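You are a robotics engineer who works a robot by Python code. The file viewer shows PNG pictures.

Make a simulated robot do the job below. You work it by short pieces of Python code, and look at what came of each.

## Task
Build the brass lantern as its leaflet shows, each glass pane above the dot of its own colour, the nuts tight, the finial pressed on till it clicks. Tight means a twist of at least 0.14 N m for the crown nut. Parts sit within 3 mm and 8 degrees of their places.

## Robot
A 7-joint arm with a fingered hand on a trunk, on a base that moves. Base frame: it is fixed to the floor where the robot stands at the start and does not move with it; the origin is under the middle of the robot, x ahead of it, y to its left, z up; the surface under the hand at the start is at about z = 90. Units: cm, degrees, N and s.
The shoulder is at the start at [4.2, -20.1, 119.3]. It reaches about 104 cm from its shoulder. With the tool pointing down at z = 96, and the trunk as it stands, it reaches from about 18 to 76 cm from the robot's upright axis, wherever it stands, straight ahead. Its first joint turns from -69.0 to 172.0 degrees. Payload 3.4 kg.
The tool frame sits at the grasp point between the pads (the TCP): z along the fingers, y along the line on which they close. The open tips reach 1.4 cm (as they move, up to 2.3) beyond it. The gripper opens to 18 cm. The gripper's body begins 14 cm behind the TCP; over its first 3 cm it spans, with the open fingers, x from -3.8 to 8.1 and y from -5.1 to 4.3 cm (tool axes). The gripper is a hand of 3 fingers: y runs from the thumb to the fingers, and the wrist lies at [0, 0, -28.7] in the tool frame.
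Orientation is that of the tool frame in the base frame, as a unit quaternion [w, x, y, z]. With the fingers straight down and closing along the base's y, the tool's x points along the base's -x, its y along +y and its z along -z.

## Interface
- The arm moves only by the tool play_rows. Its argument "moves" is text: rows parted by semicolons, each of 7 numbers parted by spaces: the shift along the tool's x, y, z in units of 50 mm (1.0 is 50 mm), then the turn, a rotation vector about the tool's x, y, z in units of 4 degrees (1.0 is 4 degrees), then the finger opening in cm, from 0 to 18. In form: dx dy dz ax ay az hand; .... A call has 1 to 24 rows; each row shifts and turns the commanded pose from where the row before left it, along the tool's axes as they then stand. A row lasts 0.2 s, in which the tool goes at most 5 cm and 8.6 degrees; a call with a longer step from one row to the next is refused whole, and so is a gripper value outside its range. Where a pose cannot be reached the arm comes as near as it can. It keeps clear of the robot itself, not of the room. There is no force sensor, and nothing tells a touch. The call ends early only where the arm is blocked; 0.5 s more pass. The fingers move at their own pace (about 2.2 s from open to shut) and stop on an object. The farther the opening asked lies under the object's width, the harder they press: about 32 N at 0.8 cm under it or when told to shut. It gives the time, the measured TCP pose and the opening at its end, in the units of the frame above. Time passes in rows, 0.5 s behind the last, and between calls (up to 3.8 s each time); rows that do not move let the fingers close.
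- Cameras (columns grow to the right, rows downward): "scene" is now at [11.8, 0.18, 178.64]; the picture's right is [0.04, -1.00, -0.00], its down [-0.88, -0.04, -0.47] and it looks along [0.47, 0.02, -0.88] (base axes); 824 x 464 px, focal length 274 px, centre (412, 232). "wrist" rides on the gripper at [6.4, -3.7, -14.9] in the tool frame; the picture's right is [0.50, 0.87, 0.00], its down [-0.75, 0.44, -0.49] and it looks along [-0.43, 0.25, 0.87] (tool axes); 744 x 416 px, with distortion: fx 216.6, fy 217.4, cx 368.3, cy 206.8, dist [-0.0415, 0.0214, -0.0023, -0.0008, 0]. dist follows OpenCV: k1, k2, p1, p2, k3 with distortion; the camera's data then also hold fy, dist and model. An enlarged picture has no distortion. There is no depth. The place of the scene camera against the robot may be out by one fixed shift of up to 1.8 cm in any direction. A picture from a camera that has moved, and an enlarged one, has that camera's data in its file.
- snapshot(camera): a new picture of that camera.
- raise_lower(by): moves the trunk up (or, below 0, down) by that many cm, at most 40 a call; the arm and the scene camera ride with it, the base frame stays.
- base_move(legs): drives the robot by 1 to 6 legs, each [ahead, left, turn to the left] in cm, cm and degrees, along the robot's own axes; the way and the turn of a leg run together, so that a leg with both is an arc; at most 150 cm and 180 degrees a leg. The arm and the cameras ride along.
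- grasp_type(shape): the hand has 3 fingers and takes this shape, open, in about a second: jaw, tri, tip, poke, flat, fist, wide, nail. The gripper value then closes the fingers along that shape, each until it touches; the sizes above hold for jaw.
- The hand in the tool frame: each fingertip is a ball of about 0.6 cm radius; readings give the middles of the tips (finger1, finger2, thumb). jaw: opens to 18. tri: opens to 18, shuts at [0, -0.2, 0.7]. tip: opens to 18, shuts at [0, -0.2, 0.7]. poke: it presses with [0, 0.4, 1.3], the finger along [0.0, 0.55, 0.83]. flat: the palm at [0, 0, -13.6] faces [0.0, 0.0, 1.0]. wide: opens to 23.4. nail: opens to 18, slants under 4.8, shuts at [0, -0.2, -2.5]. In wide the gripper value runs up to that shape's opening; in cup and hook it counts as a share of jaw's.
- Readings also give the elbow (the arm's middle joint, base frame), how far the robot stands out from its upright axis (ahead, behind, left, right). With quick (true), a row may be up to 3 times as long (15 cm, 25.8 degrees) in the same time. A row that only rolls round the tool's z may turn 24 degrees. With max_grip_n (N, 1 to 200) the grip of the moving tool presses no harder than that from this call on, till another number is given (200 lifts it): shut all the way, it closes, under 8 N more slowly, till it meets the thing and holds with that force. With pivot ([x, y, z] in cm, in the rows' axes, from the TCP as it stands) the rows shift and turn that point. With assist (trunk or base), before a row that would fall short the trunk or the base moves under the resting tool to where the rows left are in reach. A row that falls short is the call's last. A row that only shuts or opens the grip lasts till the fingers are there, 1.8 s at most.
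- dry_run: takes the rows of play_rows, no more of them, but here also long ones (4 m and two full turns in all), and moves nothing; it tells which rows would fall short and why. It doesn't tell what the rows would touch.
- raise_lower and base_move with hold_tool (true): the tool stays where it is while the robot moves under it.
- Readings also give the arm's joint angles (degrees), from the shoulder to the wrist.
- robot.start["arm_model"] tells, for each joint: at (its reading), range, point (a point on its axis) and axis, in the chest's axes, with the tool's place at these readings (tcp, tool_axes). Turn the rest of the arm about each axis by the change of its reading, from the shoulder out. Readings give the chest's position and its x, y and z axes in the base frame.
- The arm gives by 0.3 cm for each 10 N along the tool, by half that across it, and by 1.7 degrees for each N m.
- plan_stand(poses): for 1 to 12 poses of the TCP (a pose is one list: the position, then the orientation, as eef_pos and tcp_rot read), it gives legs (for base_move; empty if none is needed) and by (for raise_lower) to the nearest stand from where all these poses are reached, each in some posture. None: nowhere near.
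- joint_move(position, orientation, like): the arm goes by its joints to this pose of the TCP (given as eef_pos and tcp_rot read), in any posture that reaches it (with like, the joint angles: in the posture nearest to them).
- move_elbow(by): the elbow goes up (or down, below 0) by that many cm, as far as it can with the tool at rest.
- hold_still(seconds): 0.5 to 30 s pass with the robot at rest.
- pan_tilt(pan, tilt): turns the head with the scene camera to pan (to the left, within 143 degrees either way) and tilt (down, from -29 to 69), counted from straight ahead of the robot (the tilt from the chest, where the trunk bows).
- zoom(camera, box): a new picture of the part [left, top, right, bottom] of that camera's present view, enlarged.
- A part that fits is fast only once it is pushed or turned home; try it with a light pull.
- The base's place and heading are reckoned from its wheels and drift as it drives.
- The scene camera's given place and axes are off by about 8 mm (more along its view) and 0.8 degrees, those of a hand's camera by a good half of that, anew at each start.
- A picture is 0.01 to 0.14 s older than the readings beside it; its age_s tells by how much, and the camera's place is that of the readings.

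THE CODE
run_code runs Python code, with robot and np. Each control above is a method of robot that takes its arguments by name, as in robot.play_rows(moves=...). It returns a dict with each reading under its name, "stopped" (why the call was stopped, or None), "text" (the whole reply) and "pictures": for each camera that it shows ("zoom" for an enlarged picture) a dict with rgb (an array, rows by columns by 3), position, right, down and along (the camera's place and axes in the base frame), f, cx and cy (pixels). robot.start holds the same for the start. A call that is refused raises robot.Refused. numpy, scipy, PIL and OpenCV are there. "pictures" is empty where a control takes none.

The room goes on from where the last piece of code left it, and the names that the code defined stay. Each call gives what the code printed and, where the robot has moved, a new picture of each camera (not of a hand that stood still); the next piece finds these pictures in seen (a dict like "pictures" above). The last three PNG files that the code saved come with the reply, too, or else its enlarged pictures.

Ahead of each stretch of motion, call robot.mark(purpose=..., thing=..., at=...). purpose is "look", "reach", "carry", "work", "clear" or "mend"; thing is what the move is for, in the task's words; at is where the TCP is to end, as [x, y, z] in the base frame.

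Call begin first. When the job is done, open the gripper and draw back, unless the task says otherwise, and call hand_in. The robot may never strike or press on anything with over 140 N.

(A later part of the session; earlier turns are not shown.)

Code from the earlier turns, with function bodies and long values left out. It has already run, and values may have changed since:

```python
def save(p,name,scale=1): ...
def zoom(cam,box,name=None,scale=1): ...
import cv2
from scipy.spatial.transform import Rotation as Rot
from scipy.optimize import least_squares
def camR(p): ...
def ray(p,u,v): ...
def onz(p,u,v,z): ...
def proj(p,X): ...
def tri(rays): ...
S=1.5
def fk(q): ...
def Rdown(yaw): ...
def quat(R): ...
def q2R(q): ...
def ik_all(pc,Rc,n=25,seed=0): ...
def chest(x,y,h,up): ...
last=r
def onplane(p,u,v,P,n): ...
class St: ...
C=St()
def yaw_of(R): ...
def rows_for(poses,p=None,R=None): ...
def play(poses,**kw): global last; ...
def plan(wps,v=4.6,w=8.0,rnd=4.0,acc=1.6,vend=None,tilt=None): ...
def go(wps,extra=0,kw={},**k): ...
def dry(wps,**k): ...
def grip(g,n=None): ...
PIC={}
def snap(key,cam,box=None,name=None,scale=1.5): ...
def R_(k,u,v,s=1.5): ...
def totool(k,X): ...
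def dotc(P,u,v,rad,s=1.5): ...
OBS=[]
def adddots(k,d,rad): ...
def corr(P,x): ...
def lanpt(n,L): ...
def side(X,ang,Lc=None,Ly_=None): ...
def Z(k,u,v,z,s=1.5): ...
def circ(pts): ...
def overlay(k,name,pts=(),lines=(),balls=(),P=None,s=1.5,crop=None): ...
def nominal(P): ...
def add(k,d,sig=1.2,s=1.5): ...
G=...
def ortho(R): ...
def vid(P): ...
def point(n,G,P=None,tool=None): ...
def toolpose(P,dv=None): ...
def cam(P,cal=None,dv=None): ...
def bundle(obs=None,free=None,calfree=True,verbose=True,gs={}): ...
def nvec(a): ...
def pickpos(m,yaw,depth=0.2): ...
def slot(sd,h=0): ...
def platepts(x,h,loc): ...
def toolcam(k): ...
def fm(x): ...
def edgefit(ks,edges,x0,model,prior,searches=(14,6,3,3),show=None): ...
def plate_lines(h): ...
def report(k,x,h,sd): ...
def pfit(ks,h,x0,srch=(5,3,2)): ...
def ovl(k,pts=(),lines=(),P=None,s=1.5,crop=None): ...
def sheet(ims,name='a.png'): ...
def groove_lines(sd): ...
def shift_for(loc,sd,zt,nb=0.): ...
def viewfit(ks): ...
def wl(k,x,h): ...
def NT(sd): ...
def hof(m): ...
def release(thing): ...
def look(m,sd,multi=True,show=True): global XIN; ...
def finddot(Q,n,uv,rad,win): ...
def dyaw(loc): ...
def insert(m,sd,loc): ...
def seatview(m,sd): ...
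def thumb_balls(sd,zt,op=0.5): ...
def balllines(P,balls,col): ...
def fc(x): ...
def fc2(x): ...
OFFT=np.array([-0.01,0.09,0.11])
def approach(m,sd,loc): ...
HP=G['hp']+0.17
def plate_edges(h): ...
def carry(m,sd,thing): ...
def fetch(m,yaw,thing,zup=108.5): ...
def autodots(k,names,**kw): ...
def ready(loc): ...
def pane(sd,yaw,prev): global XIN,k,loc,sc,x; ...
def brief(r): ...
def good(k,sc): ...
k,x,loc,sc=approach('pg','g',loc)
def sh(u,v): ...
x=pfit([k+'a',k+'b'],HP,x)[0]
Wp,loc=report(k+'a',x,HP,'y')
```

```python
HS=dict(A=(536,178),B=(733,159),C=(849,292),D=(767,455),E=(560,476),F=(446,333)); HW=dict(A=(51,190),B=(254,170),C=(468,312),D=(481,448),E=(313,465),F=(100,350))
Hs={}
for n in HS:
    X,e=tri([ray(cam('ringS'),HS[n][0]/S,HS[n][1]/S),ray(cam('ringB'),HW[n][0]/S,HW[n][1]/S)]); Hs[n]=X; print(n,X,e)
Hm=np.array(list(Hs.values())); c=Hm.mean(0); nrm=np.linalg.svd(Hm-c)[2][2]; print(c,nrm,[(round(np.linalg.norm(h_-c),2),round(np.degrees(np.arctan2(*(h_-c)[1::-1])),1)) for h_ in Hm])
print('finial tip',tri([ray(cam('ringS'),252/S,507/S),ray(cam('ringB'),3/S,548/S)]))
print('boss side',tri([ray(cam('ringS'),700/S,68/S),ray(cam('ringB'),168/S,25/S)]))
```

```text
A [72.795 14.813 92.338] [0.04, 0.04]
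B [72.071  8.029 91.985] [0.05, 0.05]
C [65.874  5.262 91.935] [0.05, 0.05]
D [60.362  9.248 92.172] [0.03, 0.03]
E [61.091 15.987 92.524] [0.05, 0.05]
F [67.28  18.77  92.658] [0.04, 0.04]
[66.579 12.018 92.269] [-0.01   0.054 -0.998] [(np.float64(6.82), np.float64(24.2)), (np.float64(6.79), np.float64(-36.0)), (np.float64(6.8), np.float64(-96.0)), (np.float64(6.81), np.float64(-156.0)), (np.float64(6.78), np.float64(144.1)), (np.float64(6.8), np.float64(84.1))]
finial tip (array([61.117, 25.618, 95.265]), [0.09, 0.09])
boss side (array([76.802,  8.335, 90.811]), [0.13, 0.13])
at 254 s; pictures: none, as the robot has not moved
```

```python
RC=c.copy(); RN=-nrm if nrm[2]<0 else nrm
ax=np.cross([0,0,1],RN); RT=Rot.from_rotvec(ax/np.linalg.norm(ax)*np.arcsin(np.linalg.norm(ax))).as_matrix()
release('yellow pane')
robot.mark(purpose='reach',thing='crown ring',at=list(RC+0.25*RN))
hov=RC+4.5*RN-[0.05,0.15,0.15]
r=go([([C.p[0],C.p[1],109.5],C.yaw,1.5),([64,-14,108.5],-75,9),([66,9,101],-10,14.8),(hov,-5.9,14.8)],rnd=[2.5,10,4],v=4.6,acc=1.4,vend=0.9,tilt=RT)
snap('R1','wrist',[230,60,510,300],'a.png'); snap('R1a','wrist',[285,85,455,150],'b.png'); snap('S8','scene',[462,190,532,252],'c.png')
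print(last['fingertips'])
```

```text
t 255.8 pos [66.08, -33.95, 102.86] err [-0.21  0.22  0.08] rot [-0.01 -0.36 -0.16] gap 1.41 stop None j7 149.8
t 260.5 pos [66.65, 11.78, 96.89] err [0.07 0.16 0.28] rot [ 0.17 -0.11 -0.19] gap 14.92 stop None j7 76.5
[[7.01, 4.04, 0.75], [-6.99, 3.99, 0.72], [-0.06, -8.17, 0.87]]
at 260 s; pictures: scene, wrist, a.png, b.png, c.png
```

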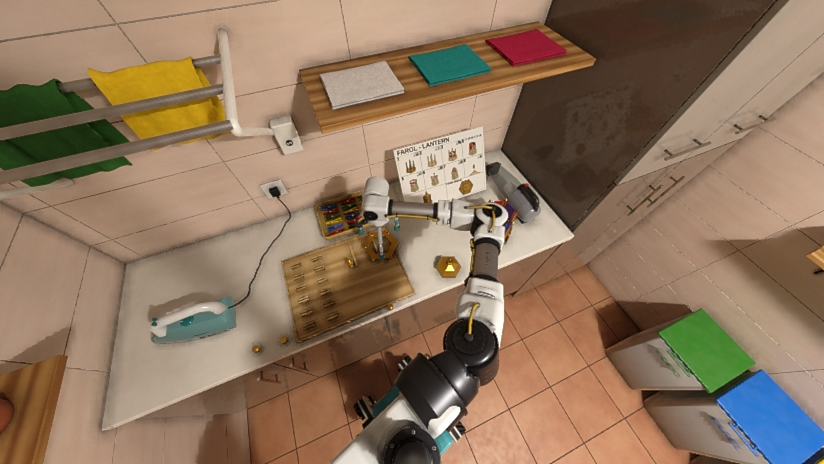

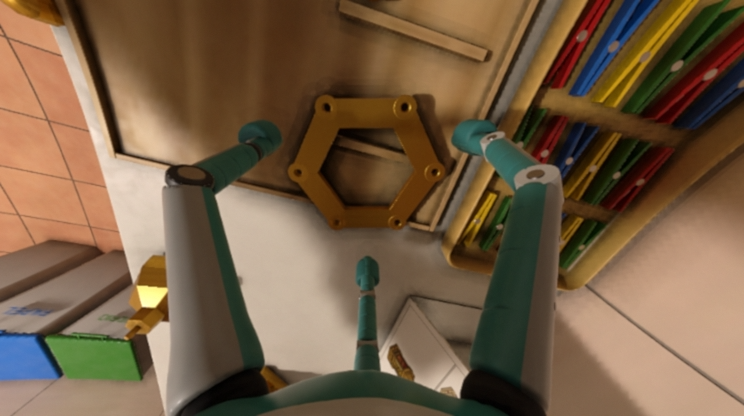

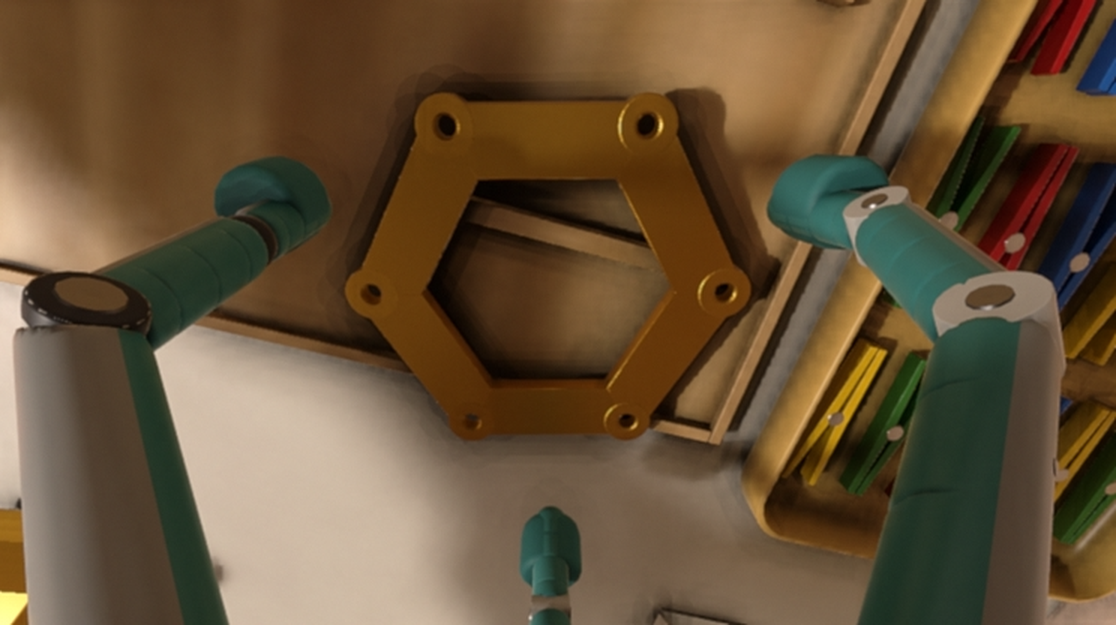

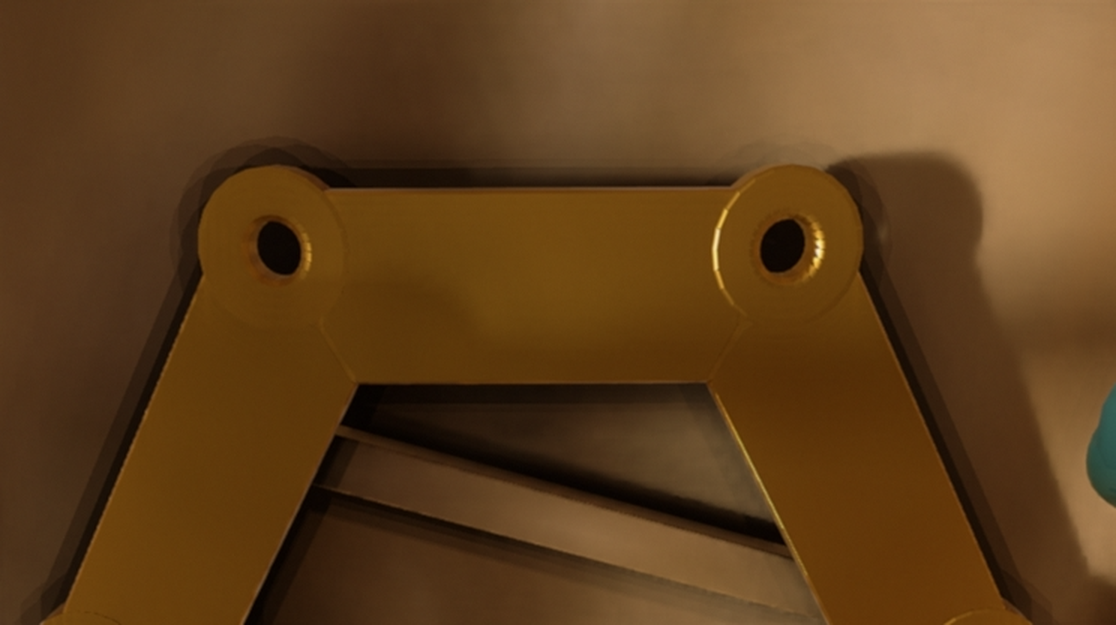

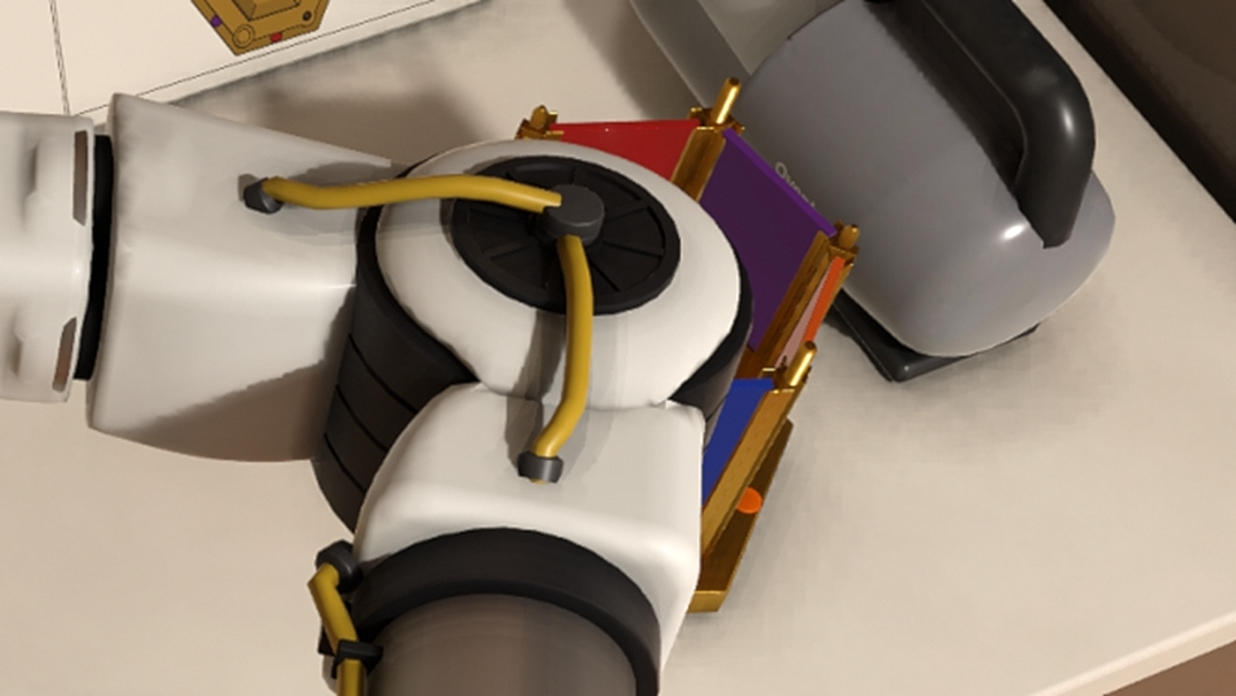

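```python
RK=G['Rk']
def ringloc(i,r=None,z=0): a=np.radians(60*i); r=RK if r is None else r; return (r*np.cos(a),r*np.sin(a),z)
# holes in tool frame: i=0 at +x, i=5 at -60deg ; picture: top-right=0, right=1, bottom-right=2, bottom-left=3, left=4, top-left=5
def ringfit(obs,x0=(0,0,4,0,0,0)):
    def f(x): return np.concatenate([proj(toolcam(k_),platepts(x,0,[ringloc(i)]))[0]-np.array(uv)/1.5 for k_,i,uv in obs])
    s=least_squares(f,x0); print('ring in tool',s.x,'res',s.fun.round(1)); return s.x
xr=ringfit([('R1a',0,(788,245)),('R1a',5,(274,247)),('R1',0,(648,124)),('R1',1,(723,292)),('R1',2,(627,418)),('R1',3,(470,420)),('R1',4,(372,293)),('R1',5,(443,125))])
T=toolcam('R1a')
def onring(T,u,v,z=0,x=None):
    x=xr if x is None else x; Rr=Rot.from_rotvec(np.radians(x[3:])).as_matrix(); o,d=ray(T,u/1.5,v/1.5); o=Rr.T@(o-x[:3]); d=Rr.T@d; return o+d*(z-o[2])/d[2]
e1=nvec(-30); print('outer ap',onring(T,530,187)@e1,'inner ap',onring(T,530,382)@e1,'boss r',np.linalg.norm(onring(T,788,165)-ringloc(0)),'hole',np.linalg.norm(onring(T,785,219,0.15)-onring(T,785,273,0.15)),'csk',np.linalg.norm(onring(T,788,210)-onring(T,788,282)))
p,Rt=cam('R1')['tool']; print('world centre',p+Rt@xr[:3],'true-cmd',p-C.p)
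# thickness from the side view
Q=cam('ringB'); nb=np.cross(RN,(Hs['B']-Hs['C'])/np.linalg.norm(Hs['B']-Hs['C'])); nb*=np.sign(nb@(Hs['B']-RC))
for uv in [(380,236),(400,220)]:
    o,d=ray(Q,uv[0]/S,uv[1]/S); X=o+d*((RC+6.55*nb-o)@nb)/(d@nb); print((X-RC)@RN)
print(proj(toolcam('R1'),last['fingertips'])*1.5, 0.58*PIC['R1']['f']*1.5/np.array([(np.array(t)-toolcam('R1')['position'])@toolcam('R1')['along'] for t in last['fingertips']]))
```

```text
ring in tool [-0.018 -0.116  4.599  0.767  0.45  -0.093] res [-0.1  0.1 -0.5 -0.1  0.3  0.2  0.3 -0.7 -0.6  0.5  0.7 -0.2 -0.4 -0.1  1.1 -0. ]
outer ap 6.579786191377999 inner ap 4.172251538008798 boss r 0.9450677057267525 hole 0.6578083972197235 csk 0.8708016930909966
world centre [66.537 12.129 92.293] true-cmd [0.116 0.249 0.272]
-0.050786224645907506
-0.9696020406036
[[791.16  205.462]
 [549.902 520.793]
 [307.001 205.665]] [19.972 14.686 19.836]
at 260 s; pictures: none, as the robot has not moved
```

```python
tp=C.p+C.R@np.array([-0.02,-0.1,4.42])
r=go([(tp,None,14.2)],v=1.5,acc=0.8,vend=0.5,tilt=RT)
r=grip(0,18); print(r['fingertips'])
snap('R2','wrist',[230,60,510,300],'a.png'); snap('R2s','scene',[345,210,420,275],'b.png')
```

```text
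t 261.9 pos [66.4, 12.17, 92.5] err [-0.03  0.32  0.3 ] rot [ 0.33 -0.12 -0.19] gap 14.24 stop None j7 76.2
t 263.2 pos [66.38, 12.17, 92.49] err [-0.05  0.32  0.29] rot [ 0.32 -0.28 -0.19] gap 12.5 stop None j7 76.3
[[5.99, 3.52, 0.67], [-6.18, 3.53, 0.71], [-0.08, -6.82, 0.69]]
at 263 s; pictures: scene, wrist, a.png, b.png
```

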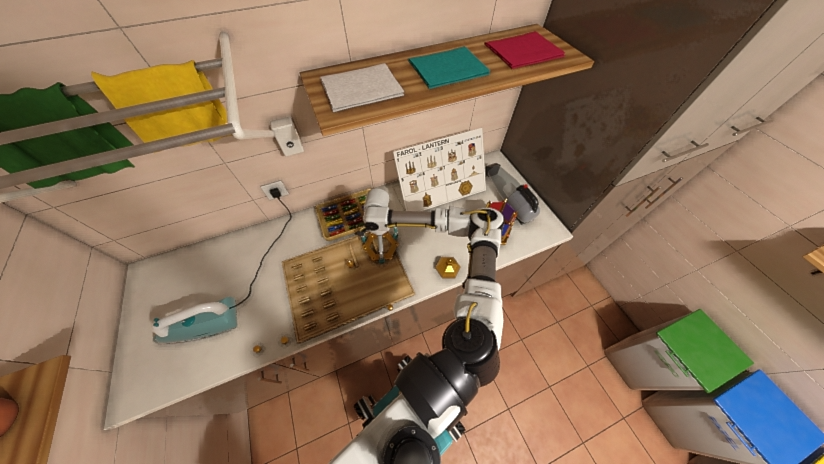

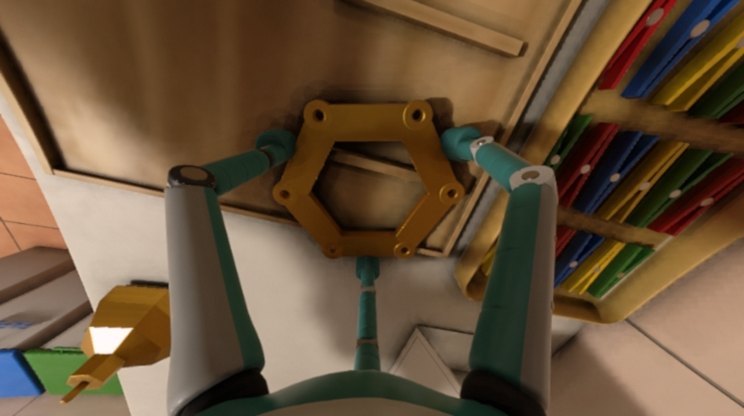

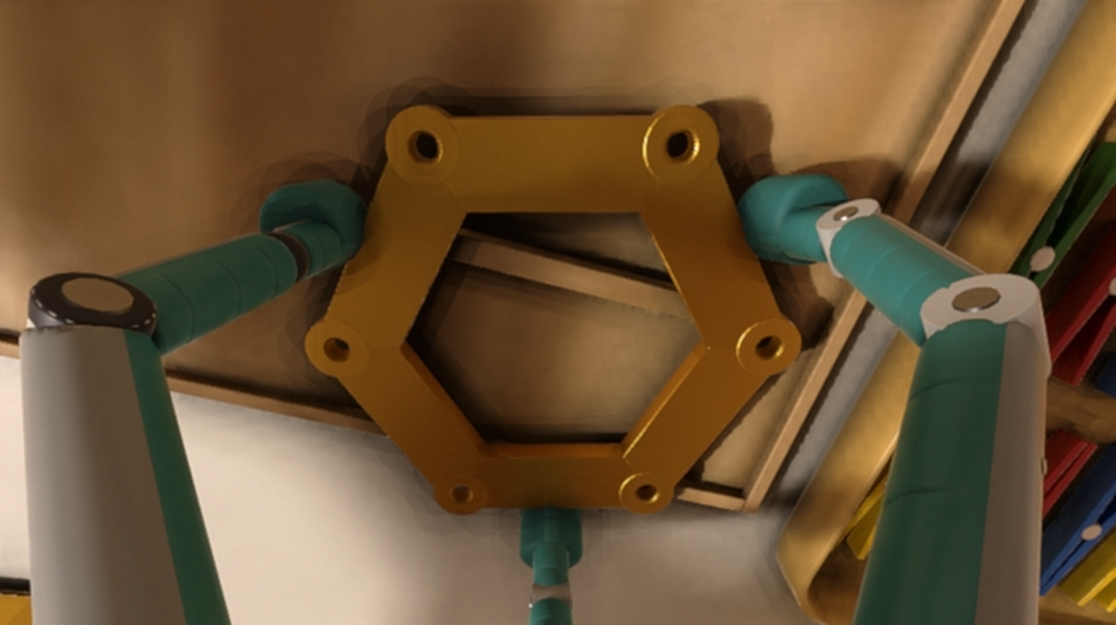

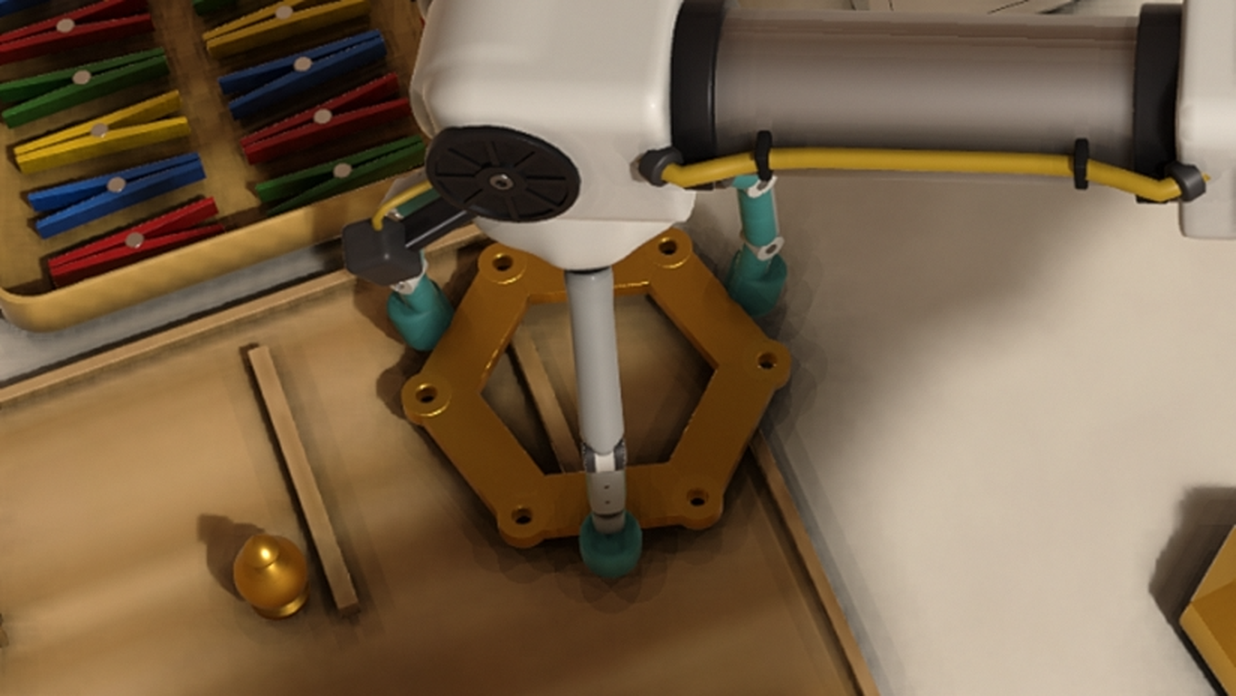

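```python
robot.mark(purpose='carry',thing='crown ring',at=[G['x'],G['y'],105.1])
r=go([(C.p+2.5*RN,None,None)],v=1.0,acc=0.6,tilt=RT)
snap('R3','wrist',[230,60,510,300])
def patchshift(a,b,u,v,rr=22):
    A=np.asarray(PIC[a]['rgb']).astype(np.float32); B=np.asarray(PIC[b]['rgb']).astype(np.float32); u=int(u/1.5);v=int(v/1.5)
    m=cv2.matchTemplate(B[v-rr-12:v+rr+12,u-rr-12:u+rr+12],A[v-rr:v+rr,u-rr:u+rr],cv2.TM_CCOEFF_NORMED); i=np.unravel_index(m.argmax(),m.shape); return (i[1]-12,i[0]-12,round(float(m.max()),2))
shf=[patchshift('R2','R3',u,v,18) for u,v in [(423,146),(682,145),(767,346),(337,348)]]; print(shf)
if np.median([np.hypot(a,b) for a,b,_ in shf])<4 and r['finger_gap']>12:
    T=np.array([G['x'],G['y'],G['z']+G['Hs']+0.8+1.1])-OFFT
    r=go([(C.p+[-1,-3,6],-6,None),([63,-18,110],-10,None),(T+[0,0,1.5],G['yaw'],None),(T,G['yaw'],None)],rnd=[4,8,1.5],v=4.2,acc=1.0,vend=0.6)
    snap('R4','wrist',[230,60,510,300],'a.png'); snap('R4a','wrist',[285,85,455,150],'b.png'); snap('R4s','scene',[465,180,540,250],'c.png')
```

```text
t 264.4 pos [66.24, 12.02, 94.83] err [-0.21  0.3   0.13] rot [ 0.32 -0.28 -0.19] gap 12.47 stop None j7 76.6
[(np.int64(0), np.int64(0), 0.93), (np.int64(0), np.int64(0), 0.98), (np.int64(0), np.int64(-1), 0.95), (np.int64(0), np.int64(0), 0.94)]
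t 268.5 pos [62.53, -38.27, 107.98] err [-0.02 -0.04  0.05] rot [-0.11 -0.23 -0.36] gap 12.46 stop None j7 27.0
at 268 s; pictures: scene, wrist, a.png, b.png, c.png
```

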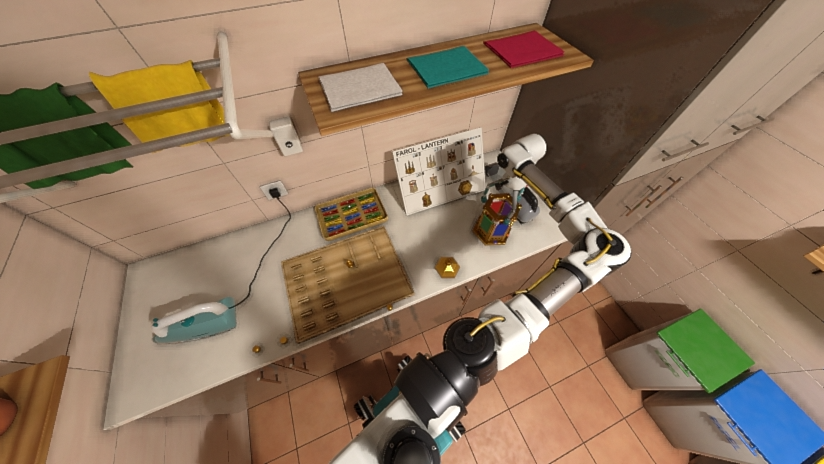

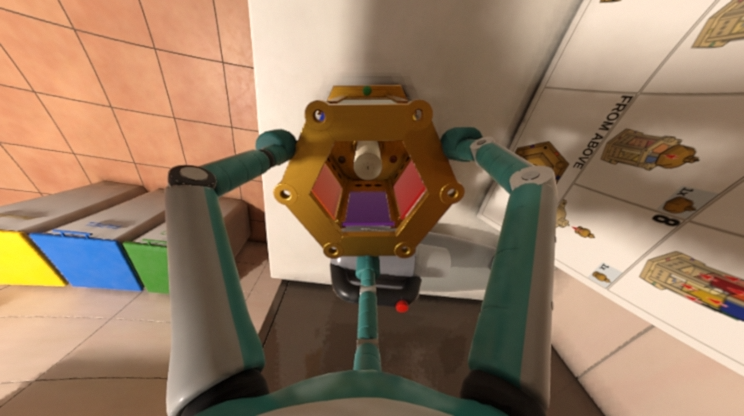

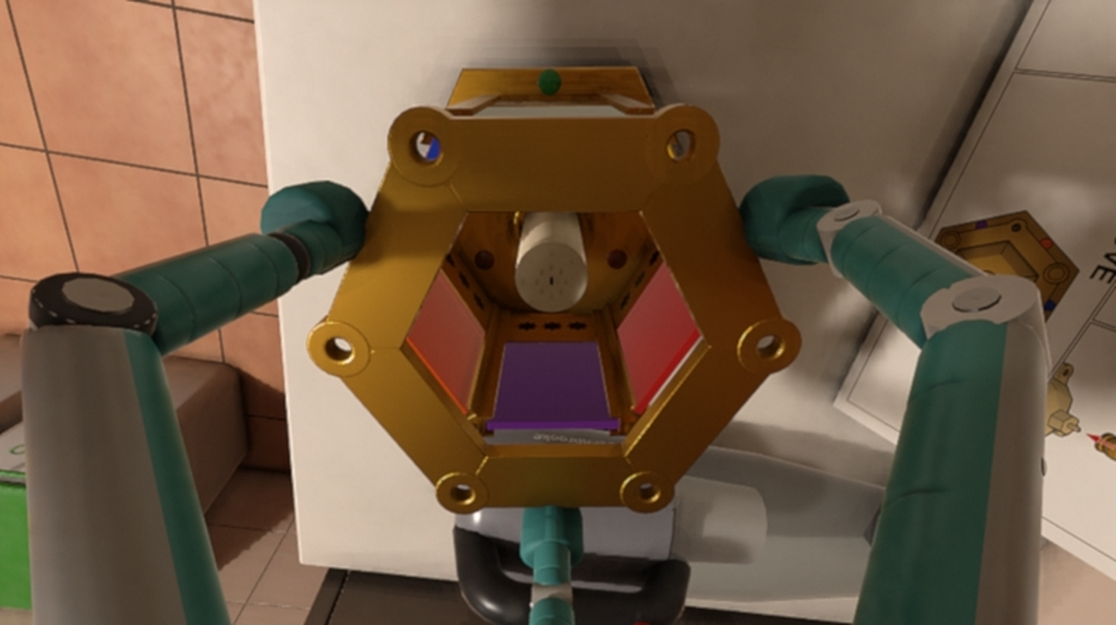

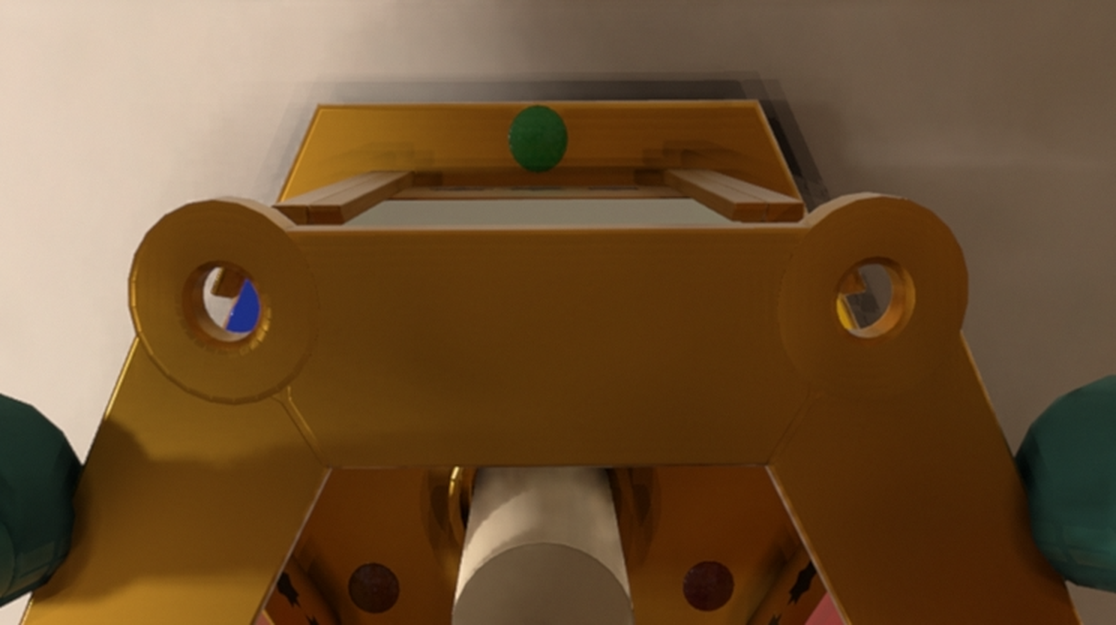

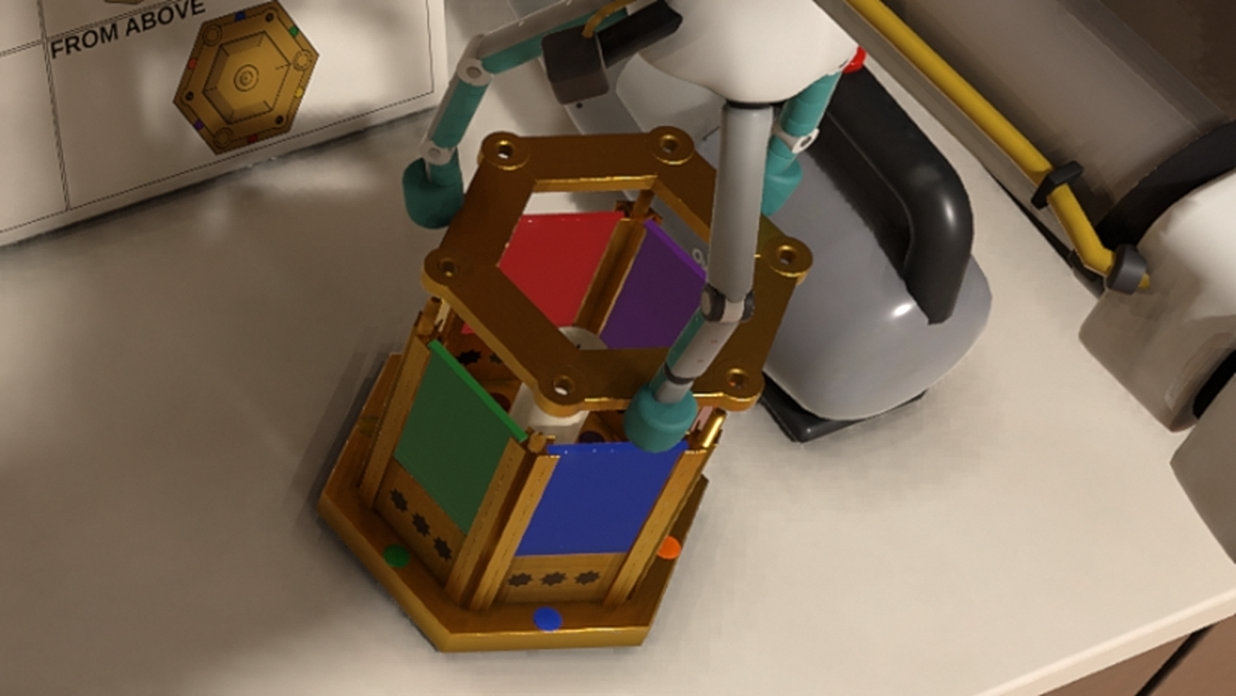

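```python
adddots('R4a',dict(go=(538,139)),31); adddots('R4a',dict(oi=(374,587),ri=(708,586)),25)
add('R4a',{'P:g:+:o:e:t':(342,207),'P:g:-:o:e:t':(733,205),'P:g:+:o:e:b':(414,171),'P:g:-:o:e:b':(664,169),'P:g:+:o:k:t':(308,207),'P:g:-:o:k:t':(767,204)},1.0)
adddots('R4s',dict(go=(397,555),bo=(548,618)),13)
add('R4s',{'K:210':(719,415)},1.5)
bundle([o for o in OBS if o[0] in('R4a','R4s')],free=[],calfree=False)
xr=ringfit([('R4a',0,(876,297)),('R4a',5,(226,302)),('R4',0,(682,144)),('R4',1,(768,346)),('R4',2,(647,491)),('R4',3,(463,492)),('R4',4,(337,347)),('R4',5,(423,146))],(0,0,0.2,0,0,0))
def ringrep(k_,xr):
    p,Rt=cam(k_)['tool']; Hb=platepts(xr,0,[ringloc(i,z=0.9) for i in range(6)])@Rt.T+p
    Ks=np.array([point('K:%d'%((90-60*i)%360),G) for i in range(6)]); d=Hb-Ks; d[:,2]=Hb[:,2]-G['z']-G['H']
    rad=Ks[:,:2]-[G['x'],G['y']]; ang=np.degrees(np.mean(rad[:,0]*d[:,1]-rad[:,1]*d[:,0])/RK**2)
    print(d,'\nmean',d.mean(0),'yaw err',ang,'true-cmd',p-C.p); return d,ang
d,ang=ringrep('R4a',xr)
p,Rt=cam('R4a')['tool']
print('scene check',(proj(cam('R4s'),platepts(xr,0,[ringloc(i) for i in range(6)])@Rt.T+p)*1.5).round(0).tolist())
```

```text
R4a go [-0.2 -0.1] 0.18 [38.1 43.5] | 
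R4a oi [0.  2.7] 0.17 [31.1 33.2] | R4a ri [0.6 1. ] 0.19 [31.9 33.7] | 
R4s go [-0.2  1.1] 0.08 [14.1 17.5] | R4s bo [-0.6  1. ] 0.14 [15.8 19.7] | 
R4a rms 0.62 []
R4s rms 0.85 []
{}
cal {'wrist': array([ 0.071,  0.489, -0.844,  0.553,  0.014,  0.055]), 'scene': array([ 0.185,  0.95 , -1.163,  0.681,  0.147,  0.097])} sd [0.001 0.001 0.001 0.001 0.001 0.001]
('scene', 268.5) [ 0.001  0.     0.01  -0.004  0.005  0.008]
('wrist', 268.5) [-0.038 -0.004  0.048 -0.045  0.002  0.028]
ring in tool [-0.052  0.189  0.037  0.754  0.09  -0.117] res [-0.5  0.5 -0.9 -1.   0.7  0.7  0.8 -0.5  0.1 -0.4 -0.5  0.1  1.1  1.   1.6  0.1]
[[ 0.182 -0.145  3.059]
 [ 0.168 -0.161  3.014]
 [ 0.147 -0.156  3.019]
 [ 0.141 -0.136  3.069]
 [ 0.155 -0.12   3.115]
 [ 0.176 -0.125  3.11 ]] 
mean [ 0.161 -0.141  3.064] yaw err -0.17931596173309236 true-cmd [-0.014  0.04   0.09 ]
scene check [[447.0, 268.0], [504.0, 153.0], [668.0, 148.0], [785.0, 258.0], [736.0, 380.0], [561.0, 386.0]]
at 268 s; pictures: none, as the robot has not moved
```

```python
off=cam('R4a')['tool'][0]-C.p
dd=np.r_[-d.mean(0)[:2]+0.5*(off-OFFT)[:2],-(d[:,2].mean()-2.3)]; print(dd)
r=go([(C.p+dd*[1,1,0.3],C.yaw-ang,None),(C.p+dd,C.yaw-ang,None)],v=0.6,acc=0.3,rnd=0.1)
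snap('R5a','wrist',[285,85,455,150],'b.png'); snap('R5','wrist',[230,60,510,300]); snap('R5s','scene',[472,188,532,240],'c.png')
```

```text
[-0.164  0.116 -0.764]
t 269.4 pos [62.22, -37.93, 107.11] err [-0.17  0.18 -0.05] rot [ 0.31 -0.2  -0.05] gap 12.46 stop None j7 26.8
at 269 s; pictures: scene, wrist, b.png, c.png
```

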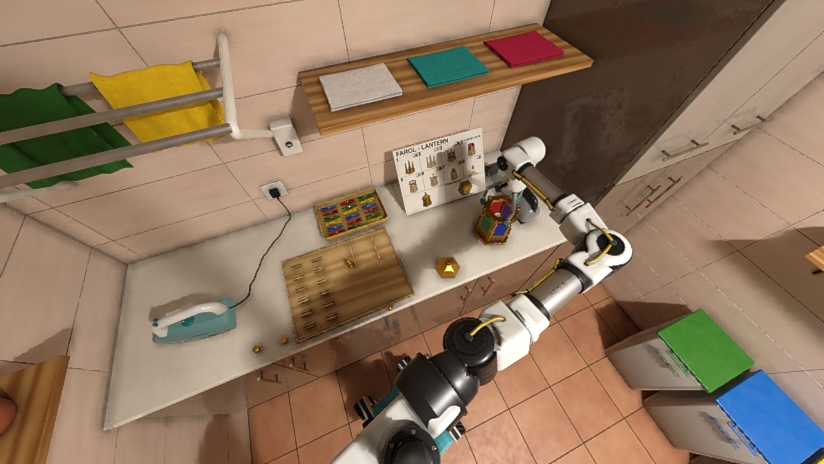

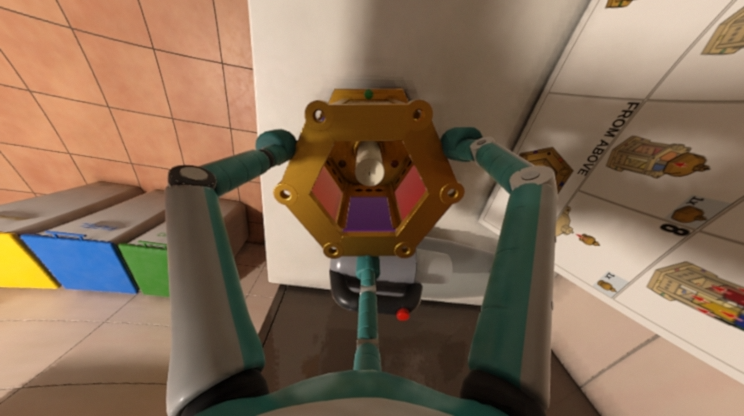

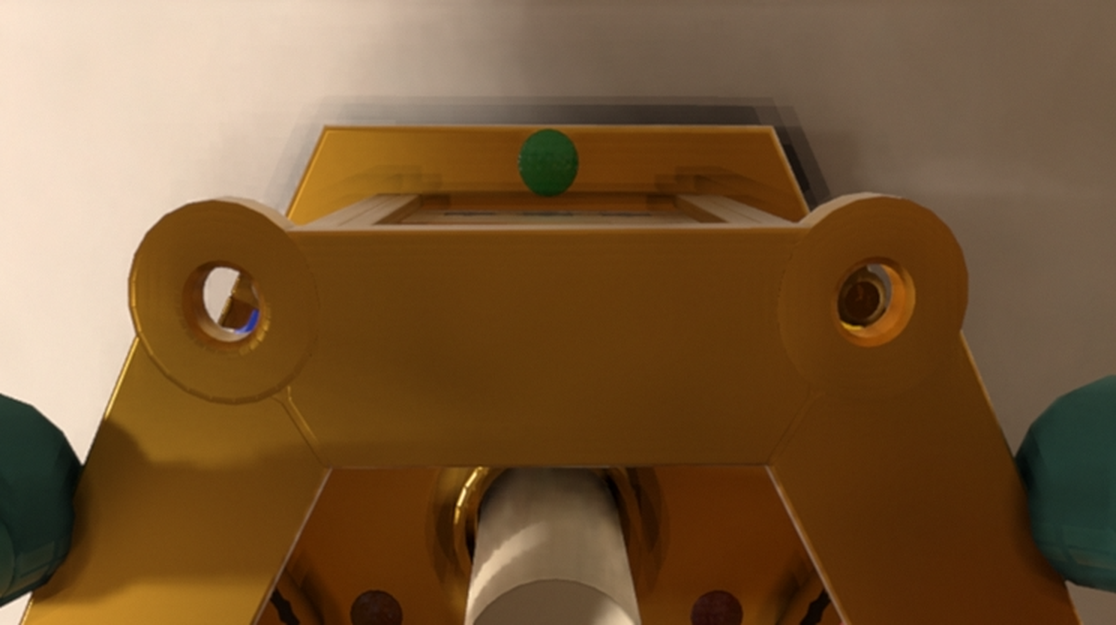

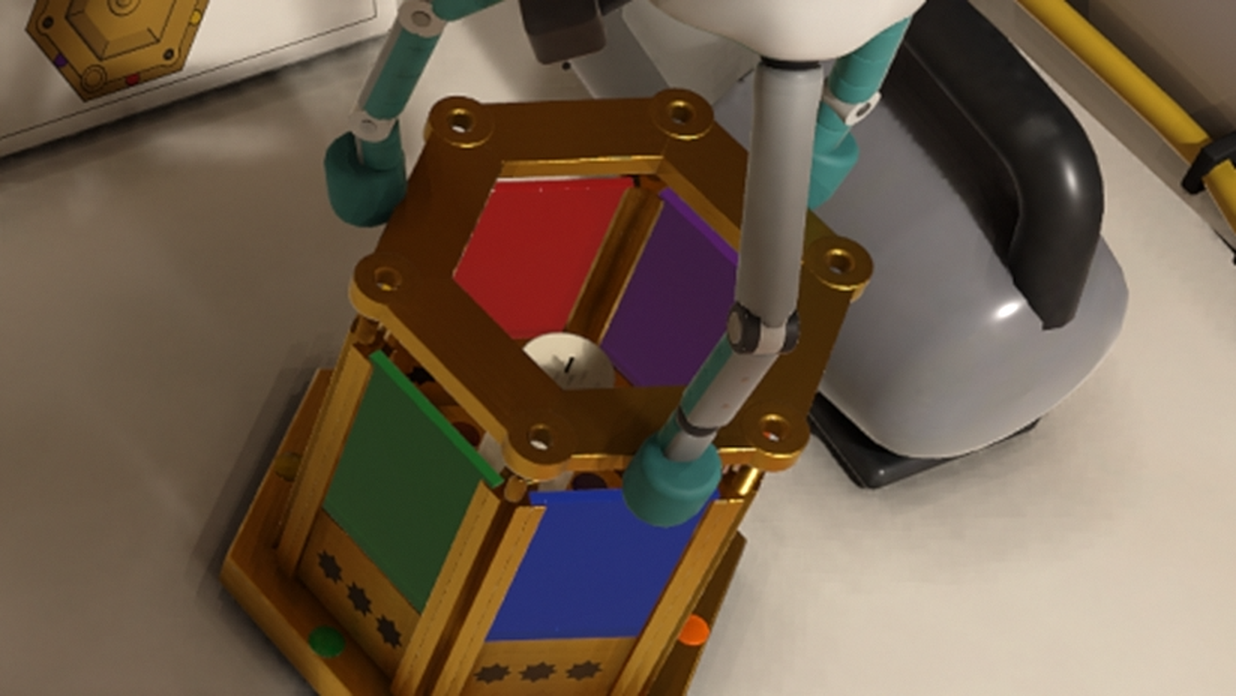

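```python
adddots('R5a',dict(go=(548,162)),31)
add('R5a',{'K:90':(861,299),'P:g:+:o:e:b':(421,194),'P:g:-:o:e:b':(676,194)},1.0)
bundle([o for o in OBS if o[0] in('R5a',)],free=[],calfree=False)
d,ang=ringrep('R5a',xr)
print(onring(toolcam('R5a'),861,299,1.0)-ringloc(0))
```

```text
R5a go [0.  0.7] 0.19 [38.7 44.2] | 
R5a rms 0.39 []
{}
cal {'wrist': array([ 0.071,  0.489, -0.844,  0.553,  0.014,  0.055]), 'scene': array([ 0.185,  0.95 , -1.163,  0.681,  0.147,  0.097])} sd [0.001 0.001 0.001 0.001 0.001 0.001]
('wrist', 269.4) [ 0.04  -0.011  0.024  0.001  0.062 -0.02 ]
[[-0.108  0.094  2.203]
 [-0.086  0.119  2.119]
 [-0.054  0.112  2.08 ]
 [-0.044  0.08   2.123]
 [-0.065  0.055  2.206]
 [-0.097  0.062  2.246]] 
mean [-0.076  0.087  2.163] yaw err 0.27925936885851754 true-cmd [-0.088  0.144 -0.046]
[-0.071  0.124  1.   ]
at 269 s; pictures: none, as the robot has not moved
```

```python
p1=C.p+[0.06,-0.06,0]
r=go([(p1+[0,0,-0.15],C.yaw-0.15,None),(p1+[0,0,-0.85],C.yaw-0.15,None)],v=0.3,acc=0.2,rnd=0.05)
snap('R6','wrist',[230,60,510,300]); shf=[patchshift('R5','R6',u,v,16) for u,v in [(400,130),(705,125),(790,346),(315,348),(480,455)]]; print(shf)
if r['eef_pos'][2]-C.p[2]<0.3 and np.median([np.hypot(a,b) for a,b,_ in shf])<2.5:
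    r=go([(p1+[0,0,-2.3],None,None)],v=0.45,acc=0.3,vend=0.2)
snap('R7','wrist',[230,60,510,300],'a.png'); snap('R7s','scene',[472,188,532,240],'c.png'); print([patchshift('R5','R7',u,v,16) for u,v in [(400,130),(705,125),(790,346),(315,348),(480,455)]])
```

```text
t 270.5 pos [62.39, -37.92, 106.42] err [-0.06  0.25  0.11] rot [ 0.14 -0.18  0.1 ] gap 12.46 stop None j7 26.8
[(np.int64(0), np.int64(0), 0.98), (np.int64(0), np.int64(0), 0.96), (np.int64(0), np.int64(0), 1.0), (np.int64(0), np.int64(0), 0.97), (np.int64(0), np.int64(0), 0.89)]
t 272.1 pos [62.3, -37.93, 104.92] err [-0.15  0.24  0.06] rot [ 0.13 -0.34  0.1 ] gap 11.93 stop None j7 26.8
[(np.int64(2), np.int64(-1), 0.95), (np.int64(0), np.int64(0), 0.82), (np.int64(-1), np.int64(1), 0.86), (np.int64(0), np.int64(-1), 0.94), (np.int64(-1), np.int64(0), 0.83)]
at 272 s; pictures: scene, wrist, a.png, c.png
```

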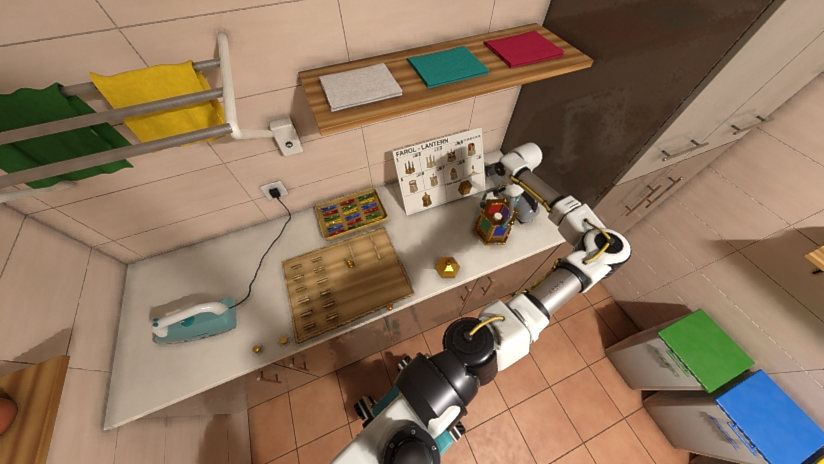

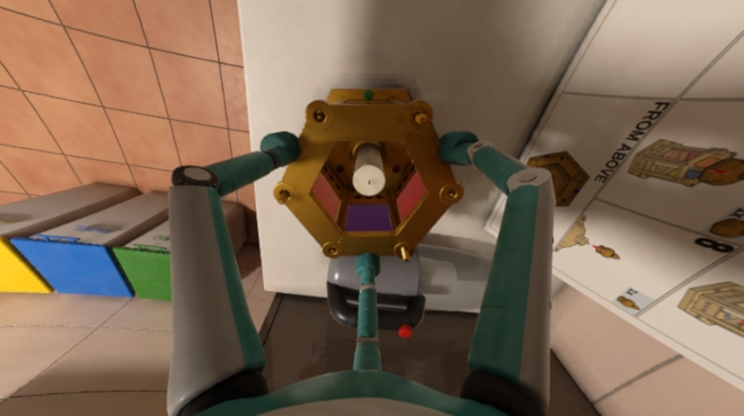

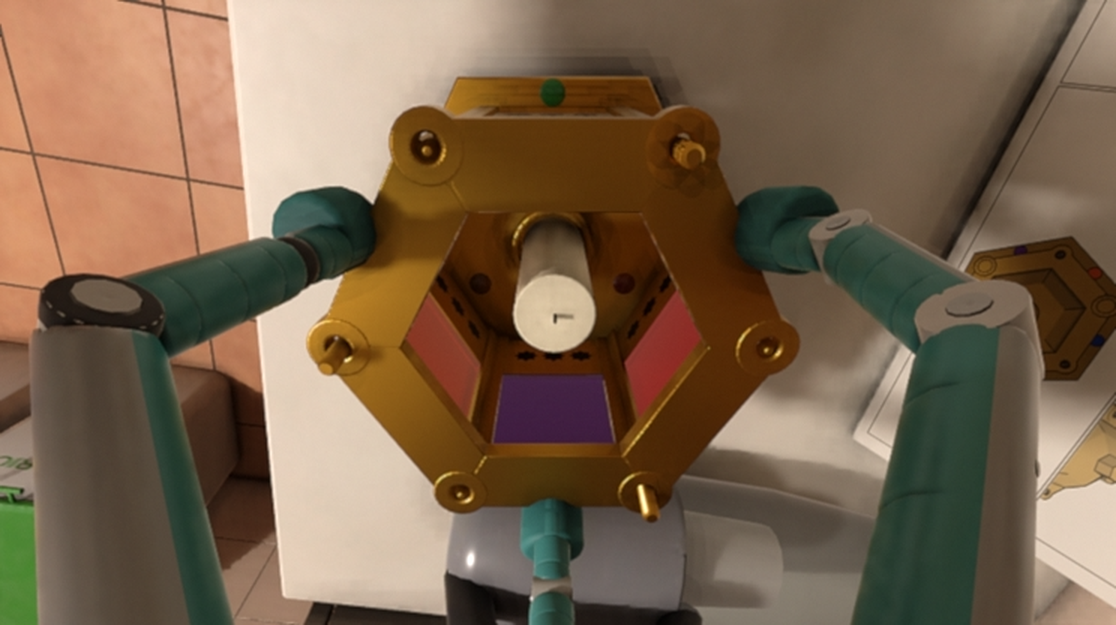

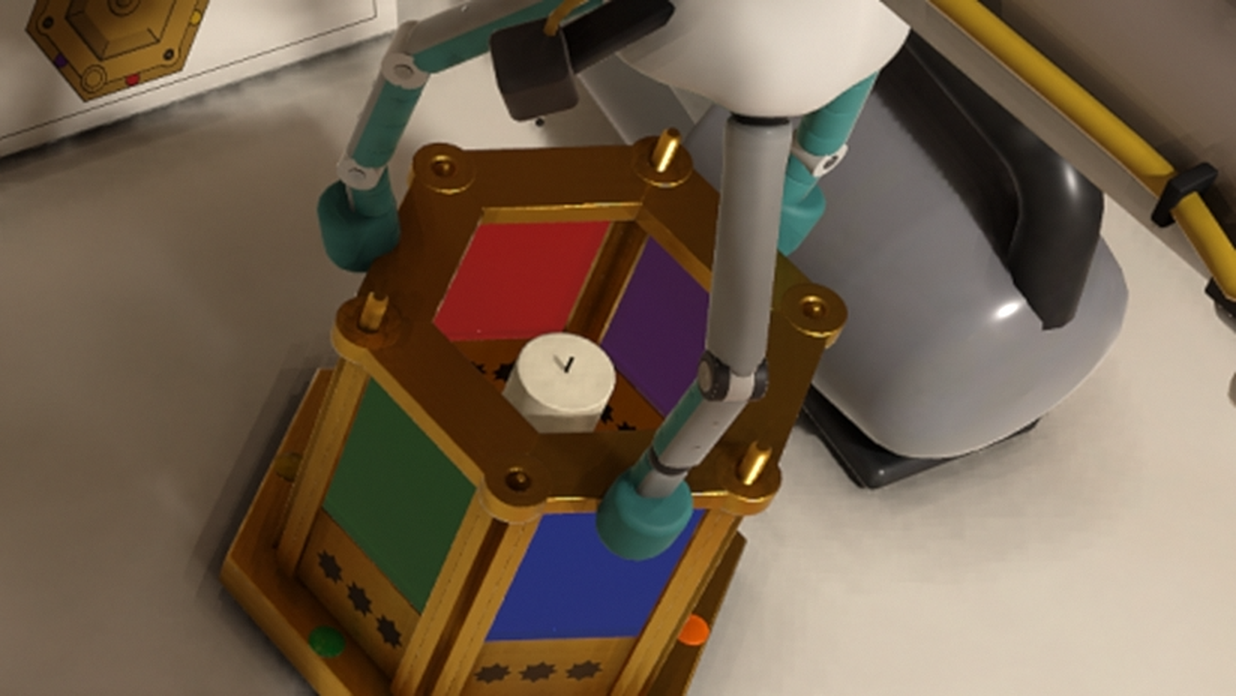

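```python
robot.mark(purpose='clear',thing='crown ring',at=[C.p[0],C.p[1],109])
r=play([(C.p+[0,0,0.05],C.R,14.6),(C.p+[0,0,0.1],C.R,14.6)])
snap('R8s','scene',[472,188,532,240]); snap('R8','wrist',[230,60,510,300])
ls=[]
for z_,col in [(G['H']+0.9,(0,255,255))]:
    for i in range(6):
        K=point('K:%d'%(30+60*i),G); K[2]=G['z']+z_; ls.append(([K+0.44*nvec(a) for a in range(0,361,20)],col))
sheet([ovl('R8s',lines=ls,s=1.4,crop=(280,60,830,560)),ovl('R8',lines=ls,s=1.6,crop=(300,80,880,580))],'a.png')
snap('N12','scene',[245,328,299,358],'b.png',1.2); snap('N3','scene',[372,296,412,320],'c.png',1.0)
```

```text
t 273.7 pos [62.35, -38.0, 104.83] err [-0.1   0.17 -0.13] rot [ 0.22 -0.27  0.1 ] gap 14.76 stop None j7 26.7
at 274 s; pictures: scene, wrist, a.png, b.png, c.png
```

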